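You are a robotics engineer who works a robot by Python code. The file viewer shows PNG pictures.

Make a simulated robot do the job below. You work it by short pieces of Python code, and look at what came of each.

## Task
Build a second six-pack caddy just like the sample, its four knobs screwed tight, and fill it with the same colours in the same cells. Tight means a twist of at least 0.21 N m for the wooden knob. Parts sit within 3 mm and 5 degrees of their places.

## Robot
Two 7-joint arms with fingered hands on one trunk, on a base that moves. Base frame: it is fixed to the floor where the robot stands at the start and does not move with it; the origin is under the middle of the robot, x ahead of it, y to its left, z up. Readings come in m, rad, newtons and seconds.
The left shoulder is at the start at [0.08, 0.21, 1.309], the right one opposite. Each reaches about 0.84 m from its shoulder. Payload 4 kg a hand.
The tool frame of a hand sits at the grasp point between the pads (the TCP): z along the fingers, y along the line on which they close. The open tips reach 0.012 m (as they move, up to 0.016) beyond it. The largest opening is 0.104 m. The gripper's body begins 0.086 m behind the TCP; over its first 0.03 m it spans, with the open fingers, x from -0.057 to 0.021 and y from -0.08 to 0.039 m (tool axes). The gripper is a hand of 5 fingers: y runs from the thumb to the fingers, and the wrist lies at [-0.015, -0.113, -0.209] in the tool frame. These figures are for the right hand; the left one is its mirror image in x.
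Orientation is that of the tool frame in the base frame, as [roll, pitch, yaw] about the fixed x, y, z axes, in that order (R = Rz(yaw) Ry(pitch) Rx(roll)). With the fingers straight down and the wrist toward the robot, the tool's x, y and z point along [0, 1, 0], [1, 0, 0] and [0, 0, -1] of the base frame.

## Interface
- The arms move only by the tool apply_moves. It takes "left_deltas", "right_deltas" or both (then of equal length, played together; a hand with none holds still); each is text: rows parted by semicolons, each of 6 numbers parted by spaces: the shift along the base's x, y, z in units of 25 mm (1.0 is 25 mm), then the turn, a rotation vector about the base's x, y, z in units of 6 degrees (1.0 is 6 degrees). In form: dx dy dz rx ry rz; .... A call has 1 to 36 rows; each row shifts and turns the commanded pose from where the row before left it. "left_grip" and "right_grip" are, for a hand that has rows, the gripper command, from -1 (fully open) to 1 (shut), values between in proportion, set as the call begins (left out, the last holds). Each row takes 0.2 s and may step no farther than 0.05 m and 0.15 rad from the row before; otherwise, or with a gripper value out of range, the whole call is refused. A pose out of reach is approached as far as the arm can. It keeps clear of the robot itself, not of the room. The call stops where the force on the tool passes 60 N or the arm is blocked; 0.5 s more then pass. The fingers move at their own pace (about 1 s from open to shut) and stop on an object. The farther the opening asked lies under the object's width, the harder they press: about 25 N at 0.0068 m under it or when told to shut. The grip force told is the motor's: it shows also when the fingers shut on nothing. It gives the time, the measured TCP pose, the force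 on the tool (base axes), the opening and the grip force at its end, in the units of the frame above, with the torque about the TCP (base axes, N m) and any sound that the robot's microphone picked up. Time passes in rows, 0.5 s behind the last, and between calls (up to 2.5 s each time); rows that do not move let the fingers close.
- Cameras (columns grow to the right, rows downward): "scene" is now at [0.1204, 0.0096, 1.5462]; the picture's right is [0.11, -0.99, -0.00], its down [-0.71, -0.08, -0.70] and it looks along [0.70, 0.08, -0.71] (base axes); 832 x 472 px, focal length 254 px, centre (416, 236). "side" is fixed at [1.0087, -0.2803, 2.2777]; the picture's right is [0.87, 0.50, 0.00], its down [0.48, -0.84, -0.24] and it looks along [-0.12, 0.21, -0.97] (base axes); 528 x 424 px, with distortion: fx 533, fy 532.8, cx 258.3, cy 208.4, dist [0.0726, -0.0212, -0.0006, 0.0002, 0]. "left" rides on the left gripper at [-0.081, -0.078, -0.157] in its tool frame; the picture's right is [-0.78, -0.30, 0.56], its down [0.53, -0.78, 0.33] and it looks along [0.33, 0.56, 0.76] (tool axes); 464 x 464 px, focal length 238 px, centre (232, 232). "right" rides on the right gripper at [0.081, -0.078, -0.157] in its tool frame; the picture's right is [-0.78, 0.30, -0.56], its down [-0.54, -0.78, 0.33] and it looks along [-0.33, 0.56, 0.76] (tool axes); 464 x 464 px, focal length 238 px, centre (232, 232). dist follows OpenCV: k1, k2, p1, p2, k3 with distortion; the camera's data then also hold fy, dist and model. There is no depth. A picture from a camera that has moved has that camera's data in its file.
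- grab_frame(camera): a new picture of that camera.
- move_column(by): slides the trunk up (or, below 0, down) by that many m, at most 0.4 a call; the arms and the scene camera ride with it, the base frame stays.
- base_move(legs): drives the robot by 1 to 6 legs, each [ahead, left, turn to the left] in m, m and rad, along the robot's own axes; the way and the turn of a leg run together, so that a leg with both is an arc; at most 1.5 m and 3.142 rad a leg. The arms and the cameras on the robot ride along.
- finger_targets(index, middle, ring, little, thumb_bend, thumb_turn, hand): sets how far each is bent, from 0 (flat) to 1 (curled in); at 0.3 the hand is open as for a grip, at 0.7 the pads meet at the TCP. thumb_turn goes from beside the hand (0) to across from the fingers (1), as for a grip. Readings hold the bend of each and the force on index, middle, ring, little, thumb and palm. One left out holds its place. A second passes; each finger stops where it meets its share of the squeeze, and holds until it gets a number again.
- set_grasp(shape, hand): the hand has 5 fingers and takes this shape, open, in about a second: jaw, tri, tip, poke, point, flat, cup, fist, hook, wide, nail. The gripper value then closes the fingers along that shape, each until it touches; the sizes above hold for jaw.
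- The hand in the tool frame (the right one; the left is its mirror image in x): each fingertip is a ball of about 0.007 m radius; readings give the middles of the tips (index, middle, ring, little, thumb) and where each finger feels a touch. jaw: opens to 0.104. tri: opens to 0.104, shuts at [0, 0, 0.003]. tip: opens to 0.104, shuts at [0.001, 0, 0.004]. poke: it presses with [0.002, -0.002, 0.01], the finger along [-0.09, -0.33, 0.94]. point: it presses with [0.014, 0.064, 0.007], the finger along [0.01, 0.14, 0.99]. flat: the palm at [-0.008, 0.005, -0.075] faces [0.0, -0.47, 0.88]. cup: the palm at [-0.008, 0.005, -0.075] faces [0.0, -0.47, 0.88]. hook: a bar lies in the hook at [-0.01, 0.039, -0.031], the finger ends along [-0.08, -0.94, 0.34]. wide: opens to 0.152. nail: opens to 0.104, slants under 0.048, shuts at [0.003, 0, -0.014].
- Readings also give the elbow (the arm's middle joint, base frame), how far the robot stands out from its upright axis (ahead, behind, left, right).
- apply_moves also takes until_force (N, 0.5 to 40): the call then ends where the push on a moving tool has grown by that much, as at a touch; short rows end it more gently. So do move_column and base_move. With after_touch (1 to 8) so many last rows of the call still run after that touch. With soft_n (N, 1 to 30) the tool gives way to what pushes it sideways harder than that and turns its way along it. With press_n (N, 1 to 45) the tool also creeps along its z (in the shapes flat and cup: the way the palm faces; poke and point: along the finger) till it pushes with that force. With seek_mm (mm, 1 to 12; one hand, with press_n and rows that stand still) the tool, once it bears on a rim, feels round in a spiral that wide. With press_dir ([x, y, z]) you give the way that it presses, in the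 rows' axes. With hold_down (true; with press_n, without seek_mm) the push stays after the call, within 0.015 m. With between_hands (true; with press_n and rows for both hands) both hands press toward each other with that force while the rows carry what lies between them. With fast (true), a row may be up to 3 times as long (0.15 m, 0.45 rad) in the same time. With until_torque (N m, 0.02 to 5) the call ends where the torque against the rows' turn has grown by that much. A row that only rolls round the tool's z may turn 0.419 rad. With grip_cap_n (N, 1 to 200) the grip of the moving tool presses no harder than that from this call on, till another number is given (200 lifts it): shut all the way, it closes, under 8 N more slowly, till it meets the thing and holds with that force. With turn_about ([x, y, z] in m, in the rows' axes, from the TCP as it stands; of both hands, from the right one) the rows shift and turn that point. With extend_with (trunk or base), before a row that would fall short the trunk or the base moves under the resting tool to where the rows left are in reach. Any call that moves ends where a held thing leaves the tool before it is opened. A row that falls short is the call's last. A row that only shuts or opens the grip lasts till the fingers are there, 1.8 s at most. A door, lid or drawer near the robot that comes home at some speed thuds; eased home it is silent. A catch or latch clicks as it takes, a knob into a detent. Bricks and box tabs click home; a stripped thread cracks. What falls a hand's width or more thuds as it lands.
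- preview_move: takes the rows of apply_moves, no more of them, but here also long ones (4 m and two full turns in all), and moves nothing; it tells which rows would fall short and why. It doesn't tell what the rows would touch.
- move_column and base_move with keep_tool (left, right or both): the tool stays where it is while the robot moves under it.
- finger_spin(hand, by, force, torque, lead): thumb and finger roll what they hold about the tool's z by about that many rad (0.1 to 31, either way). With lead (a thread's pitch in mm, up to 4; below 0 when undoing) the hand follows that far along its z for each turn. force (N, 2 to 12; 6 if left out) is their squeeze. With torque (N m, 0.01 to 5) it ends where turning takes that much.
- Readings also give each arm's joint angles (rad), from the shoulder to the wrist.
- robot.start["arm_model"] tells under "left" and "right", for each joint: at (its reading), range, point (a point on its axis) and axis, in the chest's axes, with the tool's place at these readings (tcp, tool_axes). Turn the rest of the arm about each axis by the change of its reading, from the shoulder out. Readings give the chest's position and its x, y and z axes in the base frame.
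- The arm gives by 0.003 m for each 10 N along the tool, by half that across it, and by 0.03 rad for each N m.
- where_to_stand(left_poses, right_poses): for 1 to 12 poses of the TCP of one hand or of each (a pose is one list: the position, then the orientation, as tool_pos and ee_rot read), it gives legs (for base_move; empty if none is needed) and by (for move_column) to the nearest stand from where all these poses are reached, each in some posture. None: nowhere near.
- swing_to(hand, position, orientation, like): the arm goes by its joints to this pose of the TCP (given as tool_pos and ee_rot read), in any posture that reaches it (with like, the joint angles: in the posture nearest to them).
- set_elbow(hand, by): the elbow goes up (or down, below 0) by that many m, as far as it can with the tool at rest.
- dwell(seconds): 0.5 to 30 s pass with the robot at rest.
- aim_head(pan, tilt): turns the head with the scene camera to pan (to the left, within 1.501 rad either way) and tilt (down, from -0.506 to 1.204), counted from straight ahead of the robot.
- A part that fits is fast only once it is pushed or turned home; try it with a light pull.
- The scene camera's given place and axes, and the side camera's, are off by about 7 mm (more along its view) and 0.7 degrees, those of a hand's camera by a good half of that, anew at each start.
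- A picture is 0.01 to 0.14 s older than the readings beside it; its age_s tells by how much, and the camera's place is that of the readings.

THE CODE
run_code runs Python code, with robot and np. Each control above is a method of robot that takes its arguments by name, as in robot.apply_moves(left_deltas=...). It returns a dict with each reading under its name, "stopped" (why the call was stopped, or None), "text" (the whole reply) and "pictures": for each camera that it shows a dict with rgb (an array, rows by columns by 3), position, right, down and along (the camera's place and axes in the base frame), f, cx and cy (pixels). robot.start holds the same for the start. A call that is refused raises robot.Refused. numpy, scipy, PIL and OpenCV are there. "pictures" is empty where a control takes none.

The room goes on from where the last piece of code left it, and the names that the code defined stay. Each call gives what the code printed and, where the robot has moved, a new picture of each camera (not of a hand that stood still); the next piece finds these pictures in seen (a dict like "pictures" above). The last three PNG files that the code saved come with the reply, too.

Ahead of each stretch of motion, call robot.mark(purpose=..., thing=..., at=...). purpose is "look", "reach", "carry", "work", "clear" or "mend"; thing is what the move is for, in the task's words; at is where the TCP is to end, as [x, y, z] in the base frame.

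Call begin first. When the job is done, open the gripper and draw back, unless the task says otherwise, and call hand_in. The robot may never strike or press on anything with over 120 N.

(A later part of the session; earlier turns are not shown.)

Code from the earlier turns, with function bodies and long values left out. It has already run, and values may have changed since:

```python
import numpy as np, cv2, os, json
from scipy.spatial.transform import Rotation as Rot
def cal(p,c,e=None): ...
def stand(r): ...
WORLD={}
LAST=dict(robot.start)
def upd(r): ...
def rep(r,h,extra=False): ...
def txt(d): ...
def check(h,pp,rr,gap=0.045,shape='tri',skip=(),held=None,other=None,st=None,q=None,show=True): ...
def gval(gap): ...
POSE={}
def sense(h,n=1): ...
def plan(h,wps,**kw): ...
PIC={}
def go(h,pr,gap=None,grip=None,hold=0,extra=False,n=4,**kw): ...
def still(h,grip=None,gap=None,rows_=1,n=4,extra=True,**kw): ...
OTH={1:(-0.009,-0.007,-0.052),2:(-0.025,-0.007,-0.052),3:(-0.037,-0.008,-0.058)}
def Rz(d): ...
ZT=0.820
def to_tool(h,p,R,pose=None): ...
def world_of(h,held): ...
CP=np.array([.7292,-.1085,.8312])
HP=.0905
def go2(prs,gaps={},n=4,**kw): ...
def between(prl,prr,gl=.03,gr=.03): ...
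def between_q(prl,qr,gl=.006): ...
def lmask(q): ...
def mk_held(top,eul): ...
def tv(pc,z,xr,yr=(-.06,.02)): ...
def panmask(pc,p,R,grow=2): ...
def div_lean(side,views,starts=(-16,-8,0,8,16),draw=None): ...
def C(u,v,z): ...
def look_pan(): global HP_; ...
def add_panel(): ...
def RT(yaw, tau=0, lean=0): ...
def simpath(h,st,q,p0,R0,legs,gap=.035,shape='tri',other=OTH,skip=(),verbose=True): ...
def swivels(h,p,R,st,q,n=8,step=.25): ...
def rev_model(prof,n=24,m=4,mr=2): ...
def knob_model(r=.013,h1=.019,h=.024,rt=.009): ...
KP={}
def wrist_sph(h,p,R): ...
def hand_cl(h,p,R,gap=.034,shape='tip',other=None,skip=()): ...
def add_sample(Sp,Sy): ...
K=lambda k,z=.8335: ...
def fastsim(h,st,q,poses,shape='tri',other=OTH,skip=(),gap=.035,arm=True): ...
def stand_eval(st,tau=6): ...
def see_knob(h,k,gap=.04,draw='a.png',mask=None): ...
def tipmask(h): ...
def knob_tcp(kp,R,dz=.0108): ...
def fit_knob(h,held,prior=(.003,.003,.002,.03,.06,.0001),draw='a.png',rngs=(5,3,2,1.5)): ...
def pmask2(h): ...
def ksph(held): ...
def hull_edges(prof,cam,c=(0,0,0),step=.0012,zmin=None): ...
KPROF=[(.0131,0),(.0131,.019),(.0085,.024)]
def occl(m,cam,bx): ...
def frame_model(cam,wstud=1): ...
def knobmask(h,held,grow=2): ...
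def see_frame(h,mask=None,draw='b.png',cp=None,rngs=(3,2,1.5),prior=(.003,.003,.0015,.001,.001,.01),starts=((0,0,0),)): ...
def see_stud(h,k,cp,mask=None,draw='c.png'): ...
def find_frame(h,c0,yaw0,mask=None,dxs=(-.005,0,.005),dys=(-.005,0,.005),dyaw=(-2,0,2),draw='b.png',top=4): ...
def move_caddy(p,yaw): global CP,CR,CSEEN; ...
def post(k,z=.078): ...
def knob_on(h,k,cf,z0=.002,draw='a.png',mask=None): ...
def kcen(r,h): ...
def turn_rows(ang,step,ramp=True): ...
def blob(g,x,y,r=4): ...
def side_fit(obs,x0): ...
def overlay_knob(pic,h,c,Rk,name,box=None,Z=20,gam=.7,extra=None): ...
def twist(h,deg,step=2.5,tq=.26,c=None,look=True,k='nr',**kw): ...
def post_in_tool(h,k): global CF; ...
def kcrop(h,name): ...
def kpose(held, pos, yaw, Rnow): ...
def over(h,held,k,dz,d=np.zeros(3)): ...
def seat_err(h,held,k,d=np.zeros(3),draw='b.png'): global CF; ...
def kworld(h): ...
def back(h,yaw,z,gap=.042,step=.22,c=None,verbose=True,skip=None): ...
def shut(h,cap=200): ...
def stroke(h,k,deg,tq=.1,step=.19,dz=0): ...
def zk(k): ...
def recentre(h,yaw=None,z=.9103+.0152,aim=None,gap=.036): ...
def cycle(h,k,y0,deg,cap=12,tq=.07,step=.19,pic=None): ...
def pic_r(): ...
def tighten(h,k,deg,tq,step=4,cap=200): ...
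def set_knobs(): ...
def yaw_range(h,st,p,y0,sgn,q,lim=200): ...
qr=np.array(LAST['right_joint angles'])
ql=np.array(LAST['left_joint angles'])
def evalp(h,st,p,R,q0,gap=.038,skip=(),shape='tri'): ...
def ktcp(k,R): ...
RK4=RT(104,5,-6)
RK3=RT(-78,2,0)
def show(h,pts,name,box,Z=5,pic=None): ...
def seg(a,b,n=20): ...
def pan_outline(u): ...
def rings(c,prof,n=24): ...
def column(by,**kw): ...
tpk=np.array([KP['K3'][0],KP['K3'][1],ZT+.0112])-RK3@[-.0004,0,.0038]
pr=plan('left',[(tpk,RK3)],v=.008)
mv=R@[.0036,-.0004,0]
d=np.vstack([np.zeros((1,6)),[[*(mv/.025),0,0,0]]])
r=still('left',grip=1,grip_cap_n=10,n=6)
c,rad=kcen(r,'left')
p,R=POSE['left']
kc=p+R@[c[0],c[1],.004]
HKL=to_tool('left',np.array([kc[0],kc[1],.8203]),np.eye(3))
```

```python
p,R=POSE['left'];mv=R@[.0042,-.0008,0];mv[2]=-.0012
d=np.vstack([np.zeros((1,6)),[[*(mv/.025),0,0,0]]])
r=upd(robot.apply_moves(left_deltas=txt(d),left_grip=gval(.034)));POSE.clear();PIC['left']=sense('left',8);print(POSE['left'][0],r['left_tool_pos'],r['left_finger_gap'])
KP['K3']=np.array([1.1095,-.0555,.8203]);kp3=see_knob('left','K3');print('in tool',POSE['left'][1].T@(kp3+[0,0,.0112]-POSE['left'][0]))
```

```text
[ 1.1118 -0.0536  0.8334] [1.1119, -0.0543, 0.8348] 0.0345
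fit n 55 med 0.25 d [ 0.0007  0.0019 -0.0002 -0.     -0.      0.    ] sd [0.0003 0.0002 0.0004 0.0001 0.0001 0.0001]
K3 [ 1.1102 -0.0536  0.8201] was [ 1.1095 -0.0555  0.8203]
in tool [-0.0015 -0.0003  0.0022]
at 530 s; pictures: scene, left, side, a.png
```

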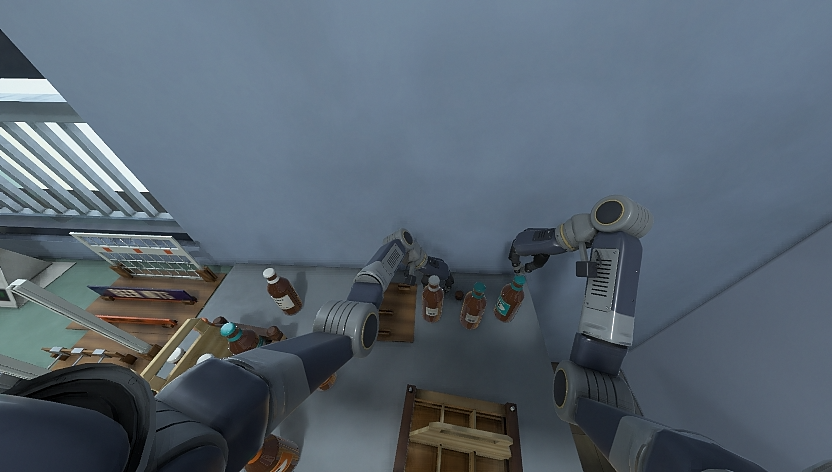

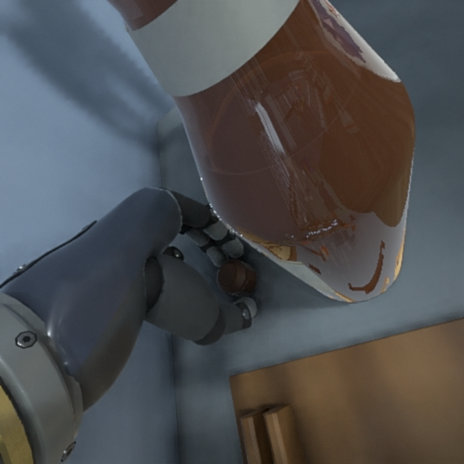

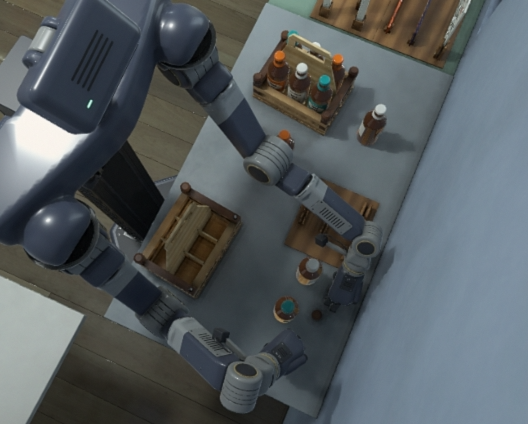

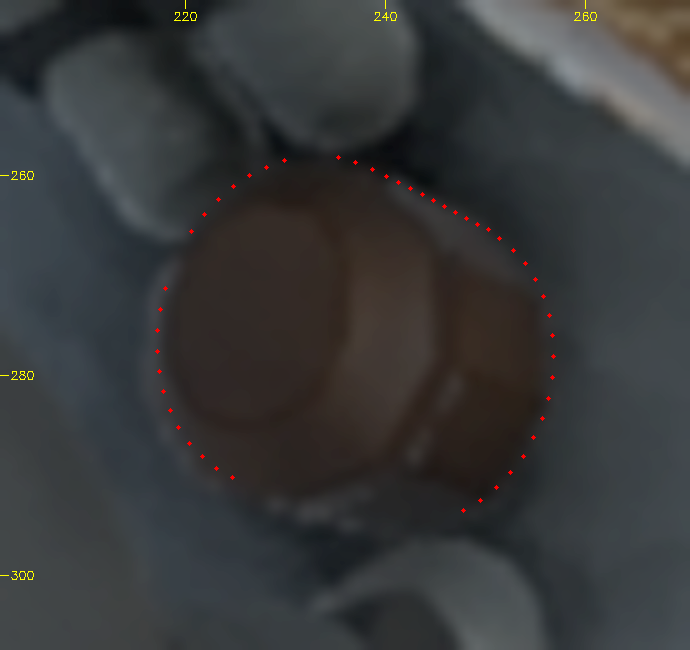

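```python
r=still('left',grip=1,grip_cap_n=10,n=8);c,rad=kcen(r,'left');print(c,rad,r['left_touch'])
KP['K3']=kp3;kp3=see_knob('left','K3');HKL=to_tool('left',np.array([kp3[0],kp3[1],.8203]),np.eye(3));print(HKL)
HKL2=fit_knob('left',HKL,prior=(.003,.003,.001,.05,.05,.0001),draw='b.png')
```

```text
t 530.9 stop None left [ 1.1116 -0.0542  0.8348] yaw -77.85 z [-0.0373 -0.0074 -0.9993] F [0.4, 0.1, -0.4] T [0.01, -0.02, 0.02] gap 0.0201 gf 6.5
  q [-0.227, 0.904, 0.209, 0.339, 0.518, -1.143, -1.506] elbow [0.8186, 0.0897, 1.1249] chest [0.5318, -0.0814, 1.3258] ff [1.1, 3.1, 0.0, 0.0, 4.1, 0.1] tips [[-0.0085, 0.0158, 0.0042], [0.0078, 0.0167, 0.0038], [0.0249, -0.0071, -0.0558], [0.0369, -0.008, -0.0634], [-0.0016, -0.0184, 0.0029]]
  cam-pose [ 1.1115 -0.0535  0.8335] yaw -77.78
[ 0.0006 -0.0002  0.    ] 0.018358255320627254 [[-0.0055, 0.0109, 0.0041], [0.0072, 0.012, 0.0034], None, None, [0.0008, -0.0143, 0.0027]]
fit n 41 med 0.29 d [ 0.0011  0.0012 -0.0003 -0.     -0.      0.    ] sd [0.0003 0.0003 0.0005 0.0001 0.0001 0.0001]
K3 [ 1.1112 -0.0524  0.8198] was [ 1.1102 -0.0536  0.8201]
(array([ 0.0004, -0.0011,  0.0132]), array([[ 0.9766,  0.2117, -0.0367],
       [ 0.2117, -0.9773, -0.0026],
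       [-0.0364, -0.0052, -0.9993]]))
fit n 42 med 0.24 d [-0.0001  0.     -0.0006 -0.0443 -0.0456  0.    ] sd [0.0005 0.0004 0.0008 0.0338 0.0335 0.0001]
held knob bottom [ 0.0008 -0.0006  0.0138] axis [-0.0718 -0.0555 -0.9959]
at 531 s; pictures: scene, left, side, a.png, b.png
```

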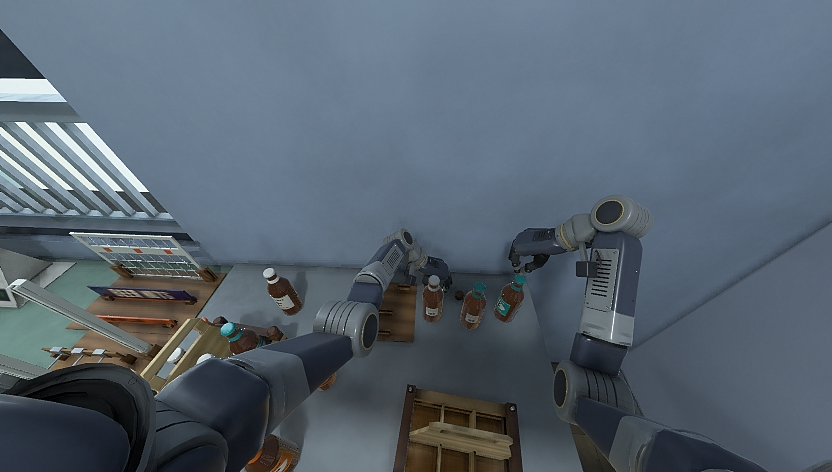

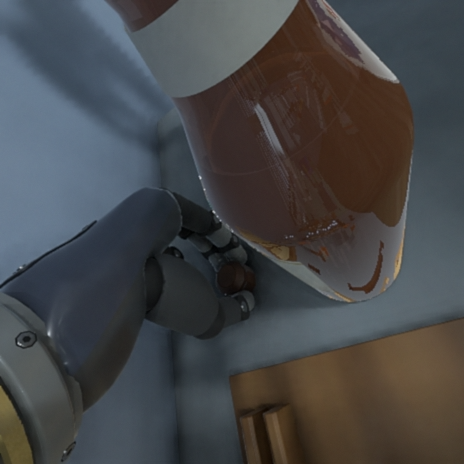

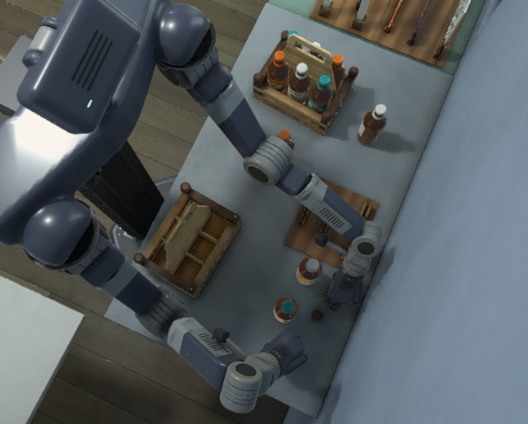

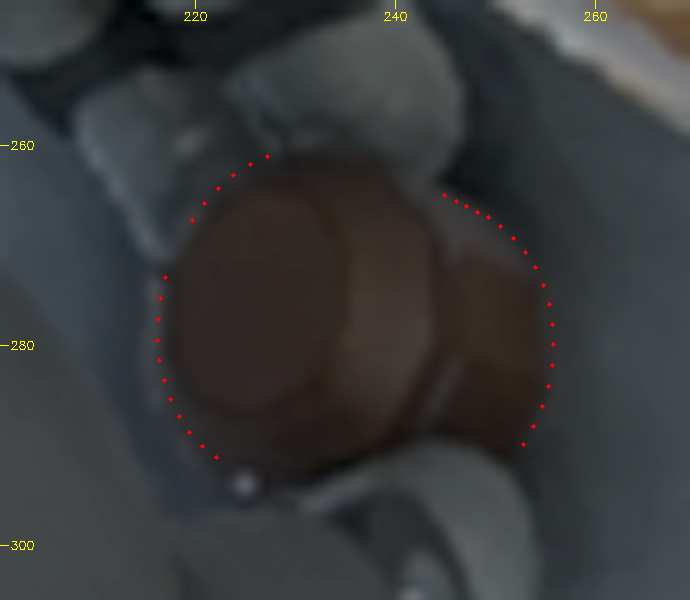

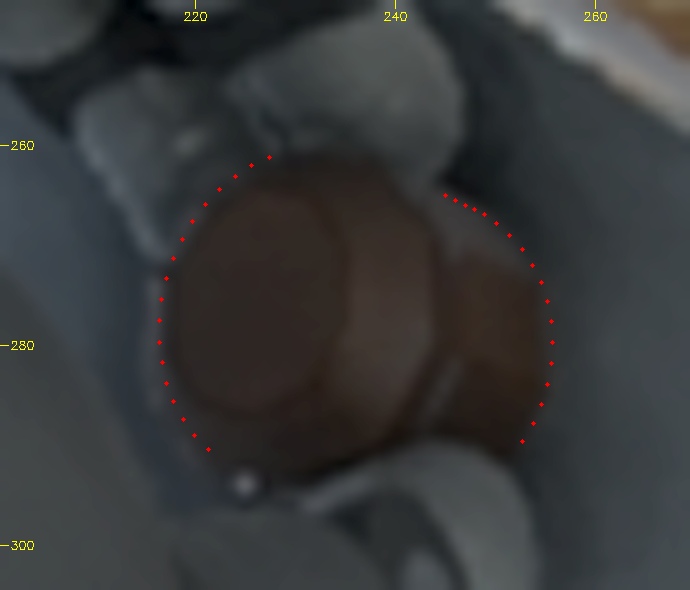

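```python
WORLD.pop('K3',None)
def delay(pr,n): return np.vstack([np.tile(pr[0][0],(n,1)),pr[0]]),Rot.from_quat(np.vstack([np.tile(pr[1][0].as_quat(),(n,1)),pr[1].as_quat()]))
sense('right');p,R=POSE['left']
wl=[(p+[-.003,0,.03],R,.012),(np.array([1.10,-.05,1.02]),R,.035),(np.array([1.04,.03,1.045]),RT(-66,2,0)),(np.array([.90,.035,1.0]),RT(-52,2,0))]
prl=plan('left',wl,v=.04,blend=.03);check('left',*prl,gap=.021,other=OTH,held=ksph(HKL))
tp4=ktcp('K4',RK4)
wr=[(tp4+[-.003,0,.205],RK4,.03),(tp4+[0,0,.04],RK4,.025)]
prr=delay(plan('right',wr,v=.03,w=.13,blend=.02),9);check('right',*prr,gap=.038,other=OTH,skip=('K4',))
between(prl,prr,.021,.038)
```

```text
rows 15 ikerr 0.000 marg 0.13 q_end [-0.32  0.11  0.32  2.06  0.51 -1.75 -0.74] [(0.019, 'wall', 'palm', 1), (0.024, 'W1', 'cam', 1), (0.029, 'K4', 'f0', 1), (0.03, 'O1', 'elbow', 15)]
rows 22 ikerr 0.000 marg 0.10 q_end [-0.    0.83 -0.24  0.63  0.73 -1.43 -1.73] [(0.026, 'W1', 'f0', 20), (0.03, 'T1', 'th', 22), (0.038, 'T2', 'th', 11), (0.044, 'wall', 'wrist', 15)]
between arms 0.118
at 531 s; pictures: none, as the robot has not moved
```

```python
prr=delay(plan('right',wr,v=.03,w=.13,blend=.02),6);between(prl,prr,.021,.038)
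robot.mark(purpose='carry',thing='wooden knob',at=[float(x) for x in post('fl',.097)])
r=go2({'left':prl,'right':prr},gaps={'right':.038},n=8);print(kcen(r,'left'));BP3=PIC['right']
kp4=see_knob('right','K4')
```

```text
between arms 0.074
t 536.0 stop None left [0.9012 0.0337 1.0004] yaw -52.31 z [-0.0321 -0.019  -0.9993] F [-0.1, 0.1, 0.3] T [-0.01, -0.01, -0.02] gap 0.0191 gf 10.0
  q [-0.326, 0.11, 0.307, 2.063, 0.503, -1.758, -0.737] elbow [0.6087, 0.1225, 1.0278] chest [0.5321, -0.0792, 1.3263] ff [3.2, 6.0, 0.0, 0.1, 8.8, 0.1] tips [[-0.0086, 0.0148, 0.0043], [0.0091, 0.0169, 0.0044], [0.0247, -0.0042, -0.0664], [0.0371, -0.0041, -0.0712], [-0.0012, -0.0183, 0.0028]]
  cam-pose [0.8999 0.0335 1.0006] err mm [-0.1 -1.5  0.6] rot [ 0.0032  0.0051 -0.0047]
t 536.0 stop None right [ 1.1008 -0.1309  0.8743] yaw 104.03 z [ 0.1062 -0.0813 -0.991 ] F [0.6, -0.3, -0.6] T [-0.02, 0.04, 0.02] gap 0.0372 gf 0.0
  q [0.003, 0.815, -0.241, 0.67, 0.724, -1.443, -1.719] elbow [0.824, -0.2806, 1.1055] chest [0.5321, -0.0792, 1.3263] ff [0.0, 0.0, 0.0, 0.0, 0.0, 0.1] tips [[0.0093, 0.0253, 0.0039], [-0.0093, 0.026, 0.0041], [-0.0255, -0.0074, -0.0563], [-0.037, -0.0085, -0.0615], [-0.0004, -0.027, 0.0029]]
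  cam-pose [ 1.1014 -0.1307  0.8744] err mm [-1.6 -0.2 -1.2] rot [0.0008 0.0037 0.0013]
(array([ 0.0022, -0.0002,  0.    ]), np.float64(0.018433545264864584))
fit n 61 med 0.24 d [ 0.0002 -0.0005 -0.0001 -0.     -0.      0.    ] sd [0.0002 0.0002 0.0005 0.0001 0.0001 0.0001]
K4 [ 1.1037 -0.1313  0.8201] was [ 1.1034 -0.1308  0.8202]
at 536 s; pictures: scene, right, left, side, a.png
```

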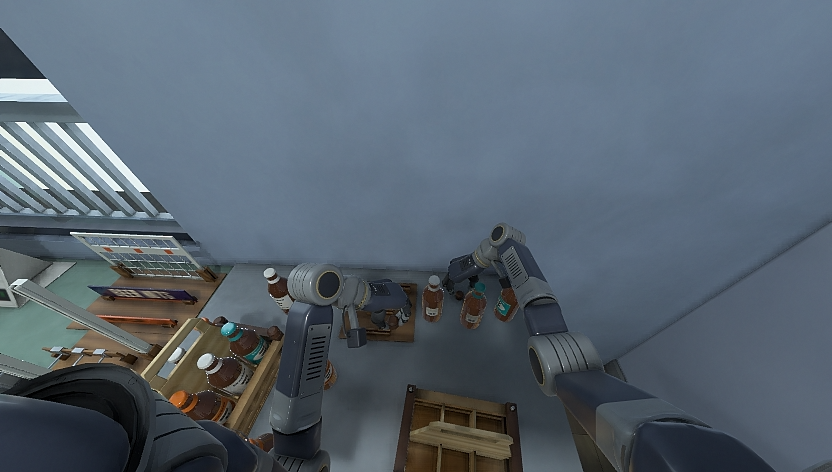

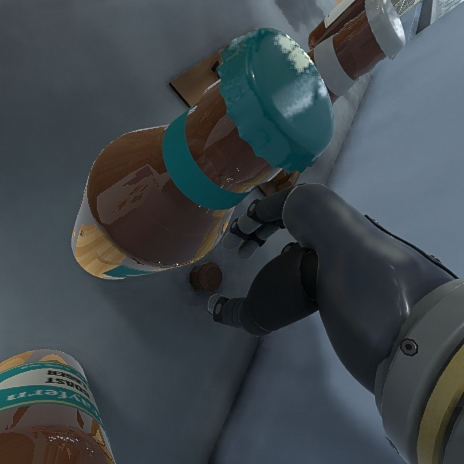

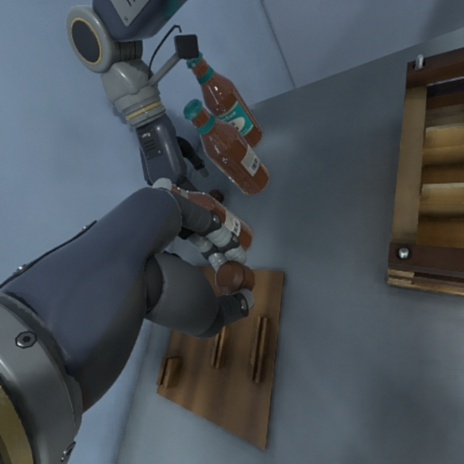

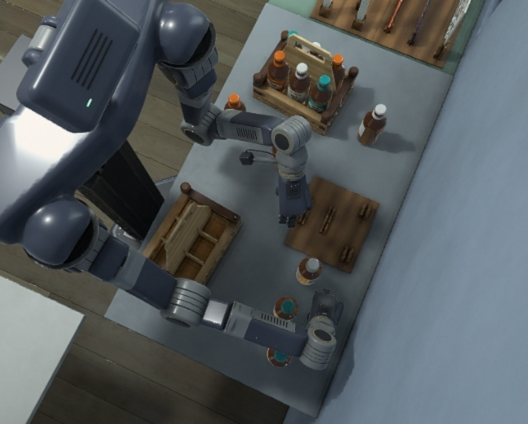

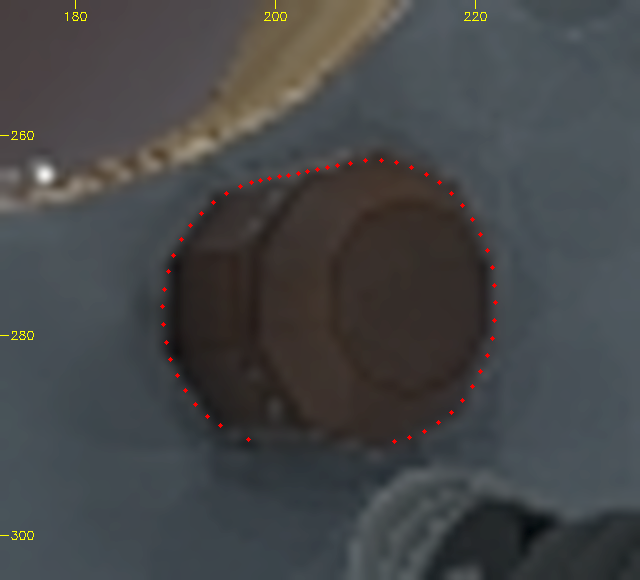

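```python
KP['K4']=kp4
tp4=np.array([kp4[0],kp4[1],ZT+.0108])-RK4@[0,0,.0038]
pr=plan('right',[(tp4+[-.0009,.0004,-.0008],RK4)],v=.008)
check('right',*pr,gap=.038,other=OTH,skip=('K4',))
robot.mark(purpose='reach',thing='wooden knob',at=[float(x) for x in tp4])
r=go('right',pr,until_force=5,n=8);BP4=PIC['right']
kp4=see_knob('right','K4');print('in tool',POSE['right'][1].T@(kp4+[0,0,.0108]-POSE['right'][0]))
```

```text
rows 8 ikerr 0.000 marg 0.42 q_end [-0.02  0.85 -0.23  0.46  0.75 -1.31 -1.83] [(0.021, 'T1', 'cam', 7), (0.022, 'T2', 'fore', 8), (0.025, 'W1', 'f0', 1), (0.046, 'wall', 'wrist', 5)]
t 538.1 stop None right [ 1.1027 -0.1291  0.8361] yaw 103.94 z [ 0.1124 -0.0778 -0.9906] F [-0.5, 0.3, 2.9] T [0.08, 0.1, 0.04] gap 0.0372 gf 0.0
  cam-pose [ 1.1035 -0.1296  0.835 ] yaw 103.89 err mm [1.1 1.1 1.2] rot [ 0.0035 -0.0039 -0.0015]
fit n 47 med 0.30 d [-0.0024  0.0013  0.0003 -0.      0.     -0.    ] sd [0.0002 0.0003 0.0005 0.0001 0.0001 0.0001]
K4 [ 1.1013 -0.1301  0.8204] was [ 1.1037 -0.1313  0.8201]
in tool [0.0026 0.0004 0.0036]
at 538 s; pictures: scene, right, side, a.png
```

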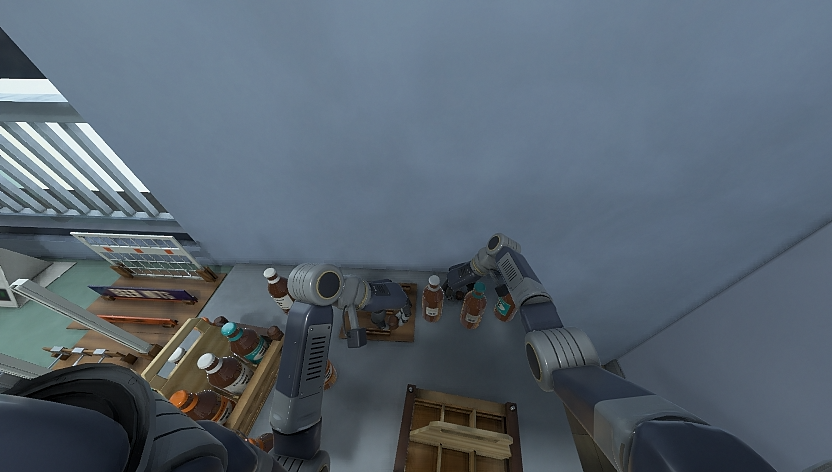

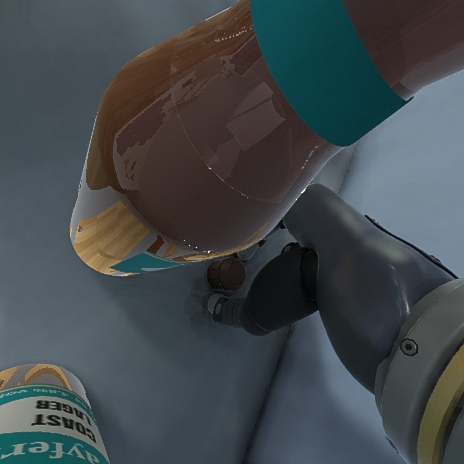

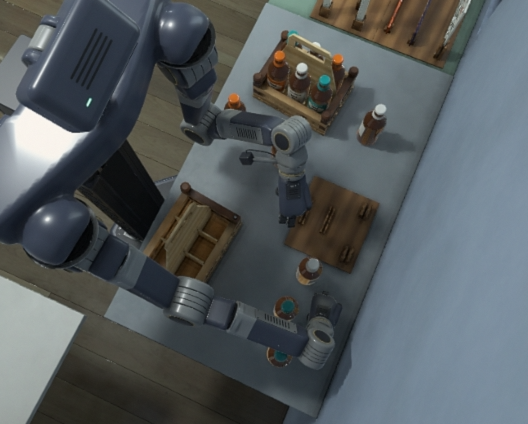

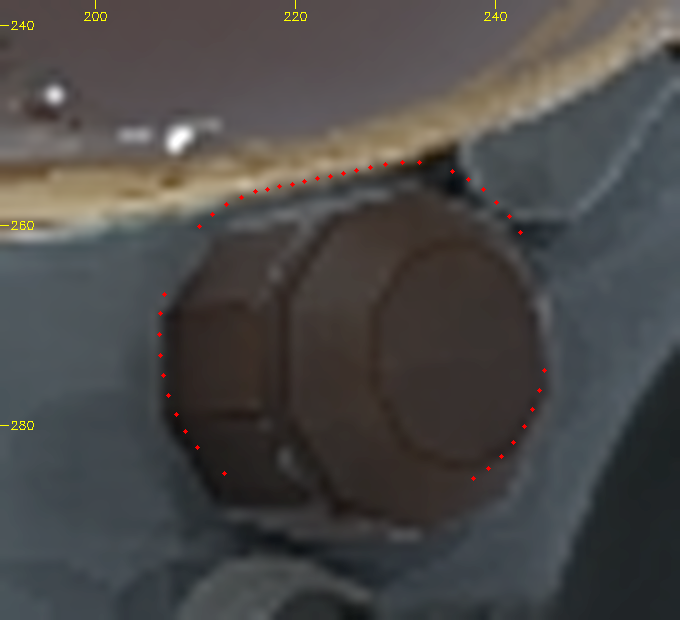

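```python
r=still('right',grip=1,grip_cap_n=10,n=8);c,rad=kcen(r,'right');print(c,rad,r['right_touch'],kcen(r,'left'))
p,R=POSE['right'];kc=p+R@[c[0],c[1],.004]
mk=tipmask('right').copy();yy,xx=np.mgrid[:464,:464];mk|=yy<(263-(xx-195)*.22)
KP['K4']=np.array([kc[0],kc[1],.8203]);kp4=see_knob('right','K4',mask=mk);HKR=to_tool('right',np.array([kp4[0],kp4[1],.8203]),np.eye(3));print(kc,HKR)
```

```text
t 539.2 stop None right [ 1.1035 -0.1303  0.8345] yaw 103.93 z [ 0.1126 -0.0787 -0.9905] F [0.7, 0.9, 1.4] T [0.04, 0.03, -0.01] gap 0.0211 gf 9.4
  q [-0.021, 0.838, -0.227, 0.494, 0.74, -1.319, -1.813] elbow [0.828, -0.2733, 1.1109] chest [0.531, -0.0798, 1.3259] ff [4.6, 3.8, 0.0, 0.1, 6.7, 0.0] tips [[0.0088, 0.0181, 0.003], [-0.0087, 0.0176, 0.0044], [-0.0254, -0.0078, -0.0574], [-0.0352, -0.008, -0.0636], [0.0003, -0.0182, 0.0034]]
  cam-pose [ 1.1019 -0.1299  0.8344] yaw 103.90
[0.0005 0.0009 0.    ] 0.019091694570196747 [[0.0082, 0.015, 0.0069], [-0.0071, 0.0133, 0.0041], None, None, [-0.0007, -0.0115, 0.0022]] (array([ 0.0022, -0.0002,  0.    ]), np.float64(0.018433545264864584))
fit n 32 med 0.14 d [-0.0008  0.     -0.0001 -0.     -0.      0.    ] sd [0.0003 0.0003 0.0005 0.0001 0.0001 0.0001]
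K4 [ 1.1009 -0.1295  0.8202] was [ 1.1017 -0.1295  0.8203]
[ 1.1017 -0.1295  0.8303] (array([0.0022, 0.0021, 0.0138]), array([[-0.9643, -0.2485, -0.0915],
       [-0.239 ,  0.9655, -0.1031],
       [ 0.114 , -0.0776, -0.9905]]))
at 539 s; pictures: scene, right, side, a.png
```

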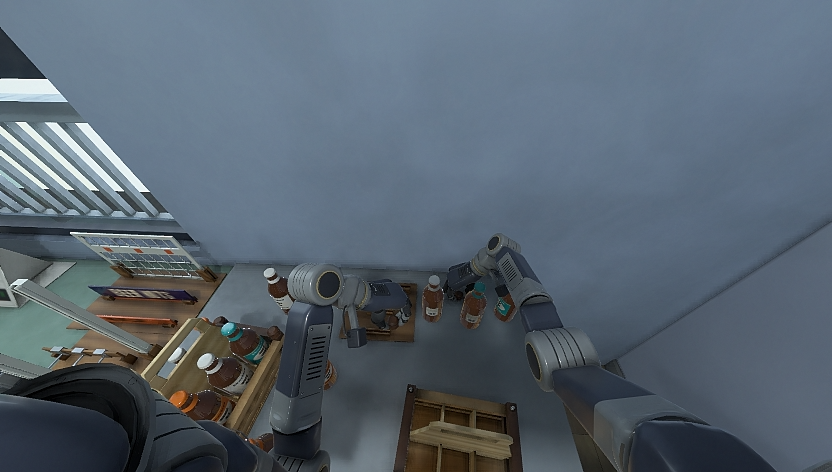

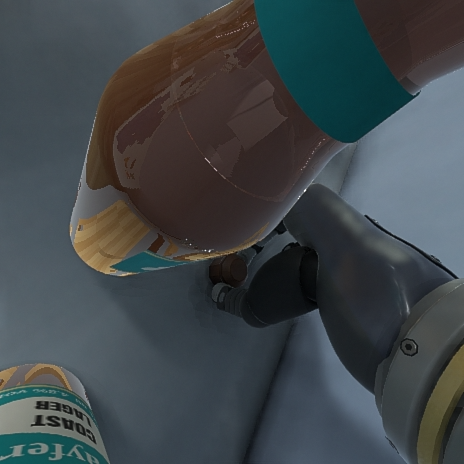

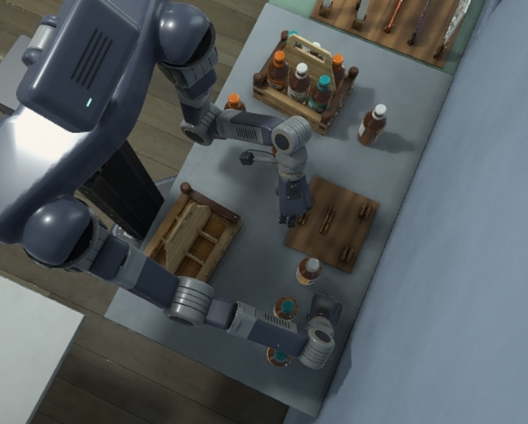

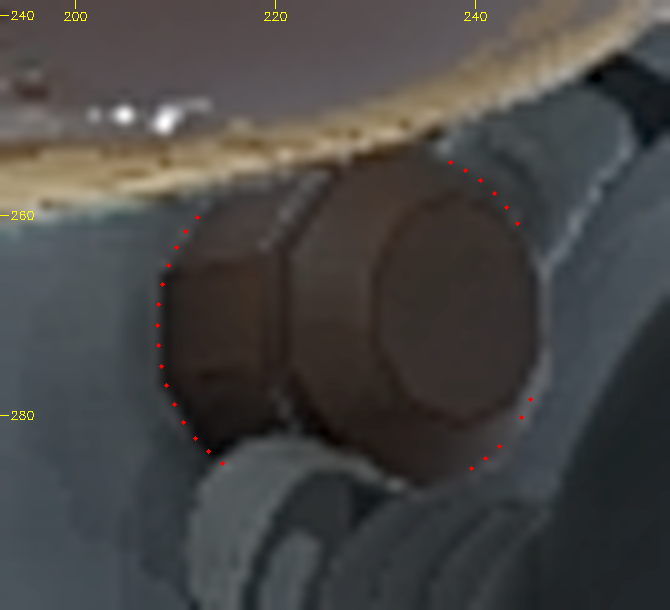

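```python
WORLD.pop('K4',None);print(LAST['trunk travel left (down, up)'])
robot.mark(purpose='carry',thing='wooden knob',at=[float(x) for x in post('fr',.097)])
r=column(.132,keep_tool='left')
for h in('left','right'): PIC[h]=sense(h,6);rep(r,h,True);print(POSE[h][0],kcen(r,h))
HKR2=fit_knob('right',HKR,prior=(.003,.003,.001,.05,.05,.0001),draw='a.png')
HKL2=fit_knob('left',HKL,prior=(.003,.003,.001,.05,.05,.0001),draw='b.png')
print(HKR[1][:,2],HKL[1][:,2])
```

```text
[-0.7, 0.14]
column None [ 0.533 -0.081  0.048  1.457] t 541.7
t 541.7 stop None left [0.9003 0.035  1.0003] yaw -52.35 z [-0.0255 -0.0242 -0.9994] F [0.3, 0.1, -0.4] T [-0.02, -0.02, -0.02] gap 0.0203 gf 9.9
  q [-0.387, -0.103, 0.325, 1.763, 0.569, -1.285, -0.937] elbow [0.5515, 0.1447, 1.1636] chest [0.5328, -0.0808, 1.4574] ff [3.8, 6.4, 0.0, 0.1, 9.4, 0.1] tips [[-0.0097, 0.0153, 0.0027], [0.0077, 0.0157, 0.004], [0.0247, -0.0042, -0.0664], [0.0371, -0.0041, -0.0712], [-0.0009, -0.019, 0.0029]]
[0.9006 0.033  1.0001] (array([-0.0006, -0.0007,  0.    ]), np.float64(0.018350473137130643))
t 541.7 stop None right [ 1.1029 -0.1292  0.9647] yaw 103.93 z [ 0.1126 -0.0787 -0.9905] F [0.6, -0.1, -1.0] T [-0.03, 0.03, 0.0] gap 0.0201 gf 6.5
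  q [-0.021, 0.834, -0.232, 0.499, 0.742, -1.318, -1.813] elbow [0.8304, -0.2726, 1.2416] chest [0.5328, -0.0808, 1.4574] ff [2.9, 4.2, 0.0, 0.0, 6.7, 0.1] tips [[0.009, 0.0168, 0.0042], [-0.0087, 0.0176, 0.0044], [-0.0251, -0.0046, -0.0656], [-0.0365, -0.0047, -0.0699], [0.0003, -0.0182, 0.0034]]
[ 1.1024 -0.13    0.9661] (array([-0.0006,  0.0006,  0.    ]), np.float64(0.018826541049260098))
fit n 38 med 0.15 d [ 0.     -0.0005  0.001  -0.053   0.0115  0.    ] sd [0.0004 0.0004 0.0008 0.0324 0.027  0.0001]
held knob bottom [0.0025 0.001  0.0129] axis [-0.1156 -0.0546 -0.9918]
fit n 36 med 0.13 d [ 0.0007 -0.0006 -0.0011 -0.0089 -0.1005 -0.    ] sd [0.0005 0.0004 0.0008 0.0367 0.0307 0.0001]
held knob bottom [ 0.0021 -0.      0.0142] axis [-0.1326 -0.0325 -0.9906]
[-0.0915 -0.1031 -0.9905] [-0.0367 -0.0026 -0.9993]
at 542 s; pictures: scene, right, side, a.png, b.png
```

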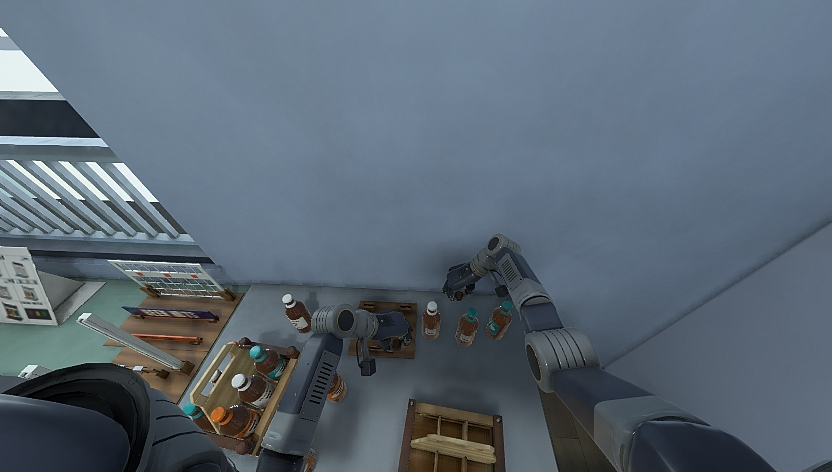

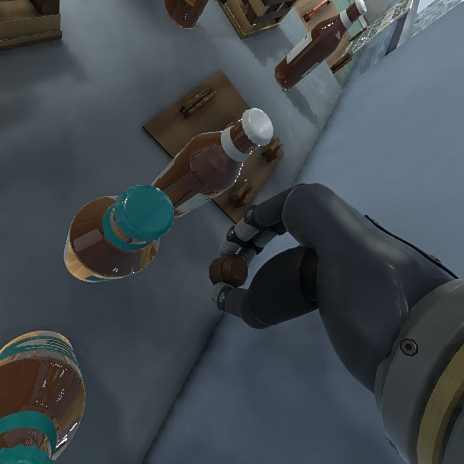

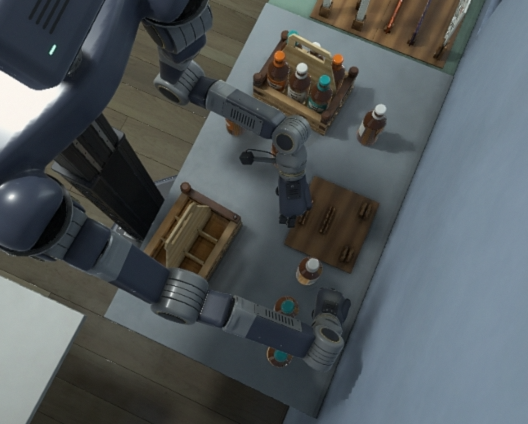

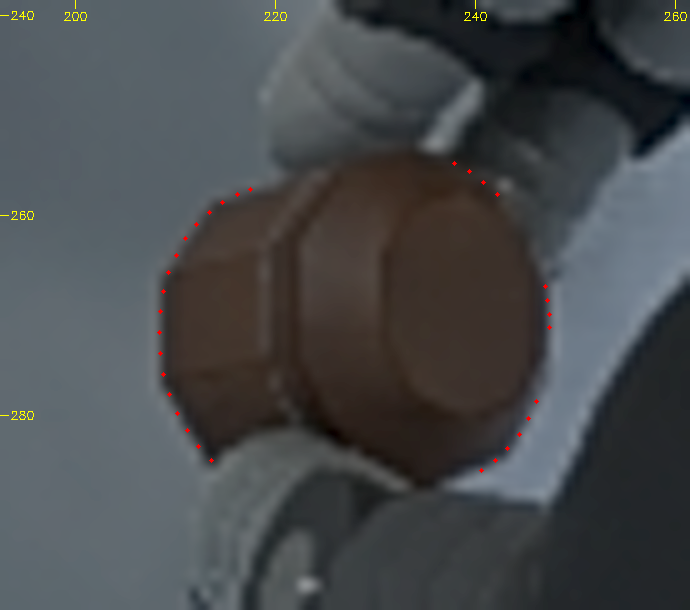

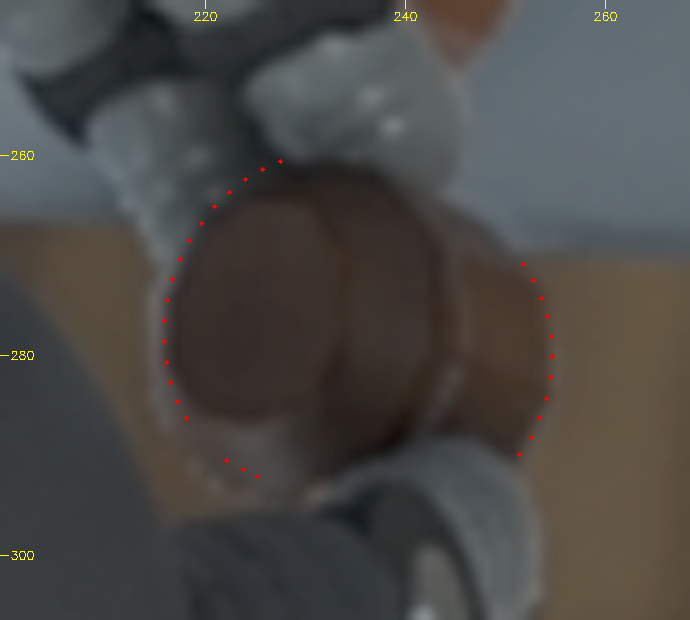

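```python
HKR=(np.array([.0022,.0015,.0134]),HKR[1]);HKL=(np.array([.0009,-.001,.0133]),HKL[1])
p,R=POSE['right'];pl,Rl=POSE['left']
pe,Re=kpose(HKR,post('fr',HP+.026),108,R);pel,Rel=kpose(HKL,post('fl',HP+.026),-112,Rl)
wr=[(np.array([p[0],p[1],1.05]),R,.035),(np.array([.96,-.22,1.055]),Re),(np.array([pe[0]+.03,pe[1],1.0]),Re),(pe,Re,.025)]
prr=plan('right',wr,v=.045,blend=.035);check('right',*prr,gap=.021,other=OTH,held=ksph(HKR))
wl=[(pel+[.02,.01,.015],Rel,.02),(pel,Rel,.012)]
prl=delay(plan('left',wl,v=.02,w=.1,blend=.02),2);check('left',*prl,gap=.021,other=OTH,held=ksph(HKL))
between(prl,prr,.021,.021)
st=stand(LAST);sk=('Pnr','Pnl','Pfr','Pfl','sl6','sl7')
print(yaw_range('right',st,post('fr',.094),50,1,qr),yaw_range('left',st,post('fl',.094),-50,-1,ql))
for h,k,ys in (('right','fr',(20,25,30,35,40,120,135)),('left','fl',(-20,-25,-30,-35,-40,-140,-150,-160))):
    for y in ys: a=evalp(h,st,post(k,.094),RT(y),np.array(LAST[h+'_joint angles']),gap=.042,skip=sk);print(h,y,a[:2],a[2][:2],np.round(a[3],2))
```

```text
rows 14 ikerr 0.000 marg 0.09 q_end [ 0.47 -0.28 -0.14  1.8   0.46 -1.77 -2.16] [(0.022, 'Pfr', 'held', 14), (0.029, 'T1', 'held', 5), (0.035, 'sl6', 'held', 14), (0.037, 'pan3', 'f0', 14)]
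rows 17 ikerr 0.000 marg 0.29 q_end [-0.54 -0.06  0.23  1.6   0.65 -1.65 -1.67] [(0.022, 'Pfl', 'held', 17), (0.035, 'sl7', 'held', 17), (0.041, 'pan3', 'f0', 17), (0.041, 'pan4', 'f0', 17)]
between arms 0.106
135 -160
right 20 (0.0, 0.44) [(0.009, 'pan5', 'cam'), (0.027, 'sl5', 'f0')] [ 0.32 -0.71 -0.03  1.85  0.56 -0.66 -0.97]
right 25 (0.0, 0.46) [(0.014, 'pan5', 'cam'), (0.027, 'sl5', 'f0')] [ 0.33 -0.69 -0.    1.84  0.62 -0.74 -1.09]
right 30 (0.0, 0.49) [(0.019, 'pan5', 'cam'), (0.026, 'sl5', 'f0')] [ 0.34 -0.66  0.02  1.83  0.67 -0.82 -1.2 ]
right 35 (0.0, 0.52) [(0.026, 'pan5', 'cam'), (0.026, 'sl5', 'f0')] [ 0.35 -0.63  0.03  1.82  0.69 -0.9  -1.3 ]
right 40 (0.0, 0.55) [(0.025, 'sl5', 'f0'), (0.034, 'pan5', 'cam')] [ 0.37 -0.6   0.04  1.81  0.71 -0.99 -1.39]
right 120 (0.0, 0.15) [(0.025, 'sl5', 'f1'), (0.033, 'pan2', 'f0')] [ 0.46 -0.12 -0.18  1.53  0.45 -1.86 -2.29]
right 135 (0.0, 0.07) [(0.025, 'pan2', 'f0'), (0.025, 'sl5', 'f1')] [ 0.46 -0.06 -0.28  1.48  0.39 -1.93 -2.44]
left -20 (0.0, 0.6) [(0.009, 'pan5', 'cam'), (0.027, 'sl5', 'f0')] [-0.11 -0.56 -0.38  1.76 -0.31 -0.61  0.17]
left -25 (0.0, 0.61) [(0.013, 'pan5', 'cam'), (0.027, 'sl5', 'f0')] [-0.18 -0.54 -0.31  1.77 -0.19 -0.61  0.04]
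left -30 (0.0, 0.63) [(0.018, 'pan5', 'cam'), (0.026, 'sl5', 'f0')] [-0.26 -0.52 -0.24  1.77 -0.06 -0.62 -0.1 ]
left -35 (0.0, 0.65) [(0.025, 'pan5', 'cam'), (0.026, 'sl5', 'f0')] [-0.33 -0.51 -0.18  1.77  0.06 -0.64 -0.24]
left -40 (0.0, 0.66) [(0.025, 'sl5', 'f0'), (0.032, 'pan5', 'cam')] [-0.39 -0.49 -0.12  1.77  0.18 -0.66 -0.38]
left -140 (0.0, 0.23) [(0.023, 'pan2', 'f0'), (0.025, 'pan1', 'f0')] [-0.57  0.08  0.21  1.35  0.53 -1.78 -2.11]
left -150 (0.0, 0.16) [(0.021, 'pan1', 'f0'), (0.021, 'pan2', 'f0')] [-0.57  0.13  0.18  1.3   0.48 -1.85 -2.23]
left -160 (0.0, 0.11) [(0.021, 'pan1', 'f0'), (0.021, 'pan2', 'f1')] [-0.57  0.17  0.13  1.25  0.42 -1.9  -2.35]
at 542 s; pictures: none, as the robot has not moved
```

```python
r=go2({'left':prl,'right':prr},n=8);print(kcen(r,'left'),kcen(r,'right'))
HELD={'left':HKL,'right':HKR};CFS={};DS={};PK={'left':'fl','right':'fr'}
for h,nm in(('left','a.png'),('right','b.png')):
    k=PK[h];CFS[h]=find_frame(h,CP,-.42,mask=knobmask(h,HELD[h],3),dxs=(0,),dys=(-.002,.002),dyaw=(-.5,.5),draw=nm,top=2)
    DS[h]=see_stud(h,k,CFS[h],knobmask(h,HELD[h],1)|tipmask(h),draw='c.png' if h=='right' else None)
    CF=CFS[h];print(h,'knob - stud mm',np.round(-over(h,HELD[h],k,0,DS[h])*1e3,2),world_of(h,HELD[h])[1][:,2])
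```

```text
t 545.5 stop None left [ 0.7897 -0.026   0.9632] yaw -111.50 z [-0.0326  0.021  -0.9992] F [-0.5, 0.4, -0.5] T [-0.03, -0.02, 0.02] gap 0.0203 gf 9.7
  q [-0.517, -0.066, 0.206, 1.613, 0.644, -1.651, -1.655] elbow [0.5612, 0.1461, 1.1622] chest [0.5309, -0.0799, 1.4571] ff [3.8, 5.7, 0.0, 0.0, 9.2, 0.1] tips [[-0.0097, 0.0153, 0.0027], [0.0094, 0.0156, 0.004], [0.0247, -0.0042, -0.0664], [0.0371, -0.0041, -0.0712], [-0.0009, -0.019, 0.0029]]
  cam-pose [ 0.7901 -0.0268  0.9617] err mm [-0.6 -0.3 -0.4] rot [0.0045 0.001  0.0063]
t 545.5 stop None right [ 0.7906 -0.2455  0.9624] yaw 108.22 z [ 0.1176 -0.0745 -0.9903] F [-0.3, 0.6, 1.2] T [-0.02, 0.0, 0.0] gap 0.0203 gf 7.0
  q [0.431, -0.274, -0.115, 1.81, 0.463, -1.766, -2.152] elbow [0.525, -0.2509, 1.1747] chest [0.5309, -0.0799, 1.4571] ff [2.6, 4.0, 0.1, 0.1, 6.1, 0.0] tips [[0.0088, 0.0162, 0.0033], [-0.0087, 0.0176, 0.0044], [-0.0251, -0.0046, -0.0656], [-0.0365, -0.0047, -0.0699], [0.0003, -0.0182, 0.0034]]
  cam-pose [ 0.7898 -0.2445  0.9628] err mm [-0.9  1.   0.3] rot [-0.0064  0.0007  0.0016]
(array([ 0.0001, -0.0005,  0.    ]), np.float64(0.01856236838132362)) (array([-0.0013,  0.0004,  0.    ]), np.float64(0.01870310376493125))
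    173 [ 0.7132 -0.1356  0.8321] [ 0.0125  0.0077 -0.404 ]
    173 [ 0.7133 -0.1355  0.8323] [ 0.0196  0.0135 -0.4229]
frame [ 0.7132 -0.1356  0.8321] [ 0.0152  0.0283 -0.4162] scores [173]
stud fl [ 0.7913 -0.0256] off the frame fit mm [ 0.44  0.62 -0.  ]
left knob - stud mm [-0.53 -0.32 25.83] [ 0.001  -0.0045  1.    ]
    225 [ 0.7129 -0.1351  0.8334] [-0.1535 -0.0022 -0.4338]
    225 [ 0.7129 -0.1351  0.8334] [-0.1523  0.0019 -0.4334]
frame [ 0.713  -0.1355  0.8337] [-0.333   0.0004 -0.3824] scores [228]
stud fr [ 0.7889 -0.2459] off the frame fit mm [-0.26  0.11  0.  ]
right knob - stud mm [-0.    0.58 24.29] [0.0007 0.0064 1.    ]
at 545 s; pictures: scene, right, left, side, a.png, b.png, c.png
```

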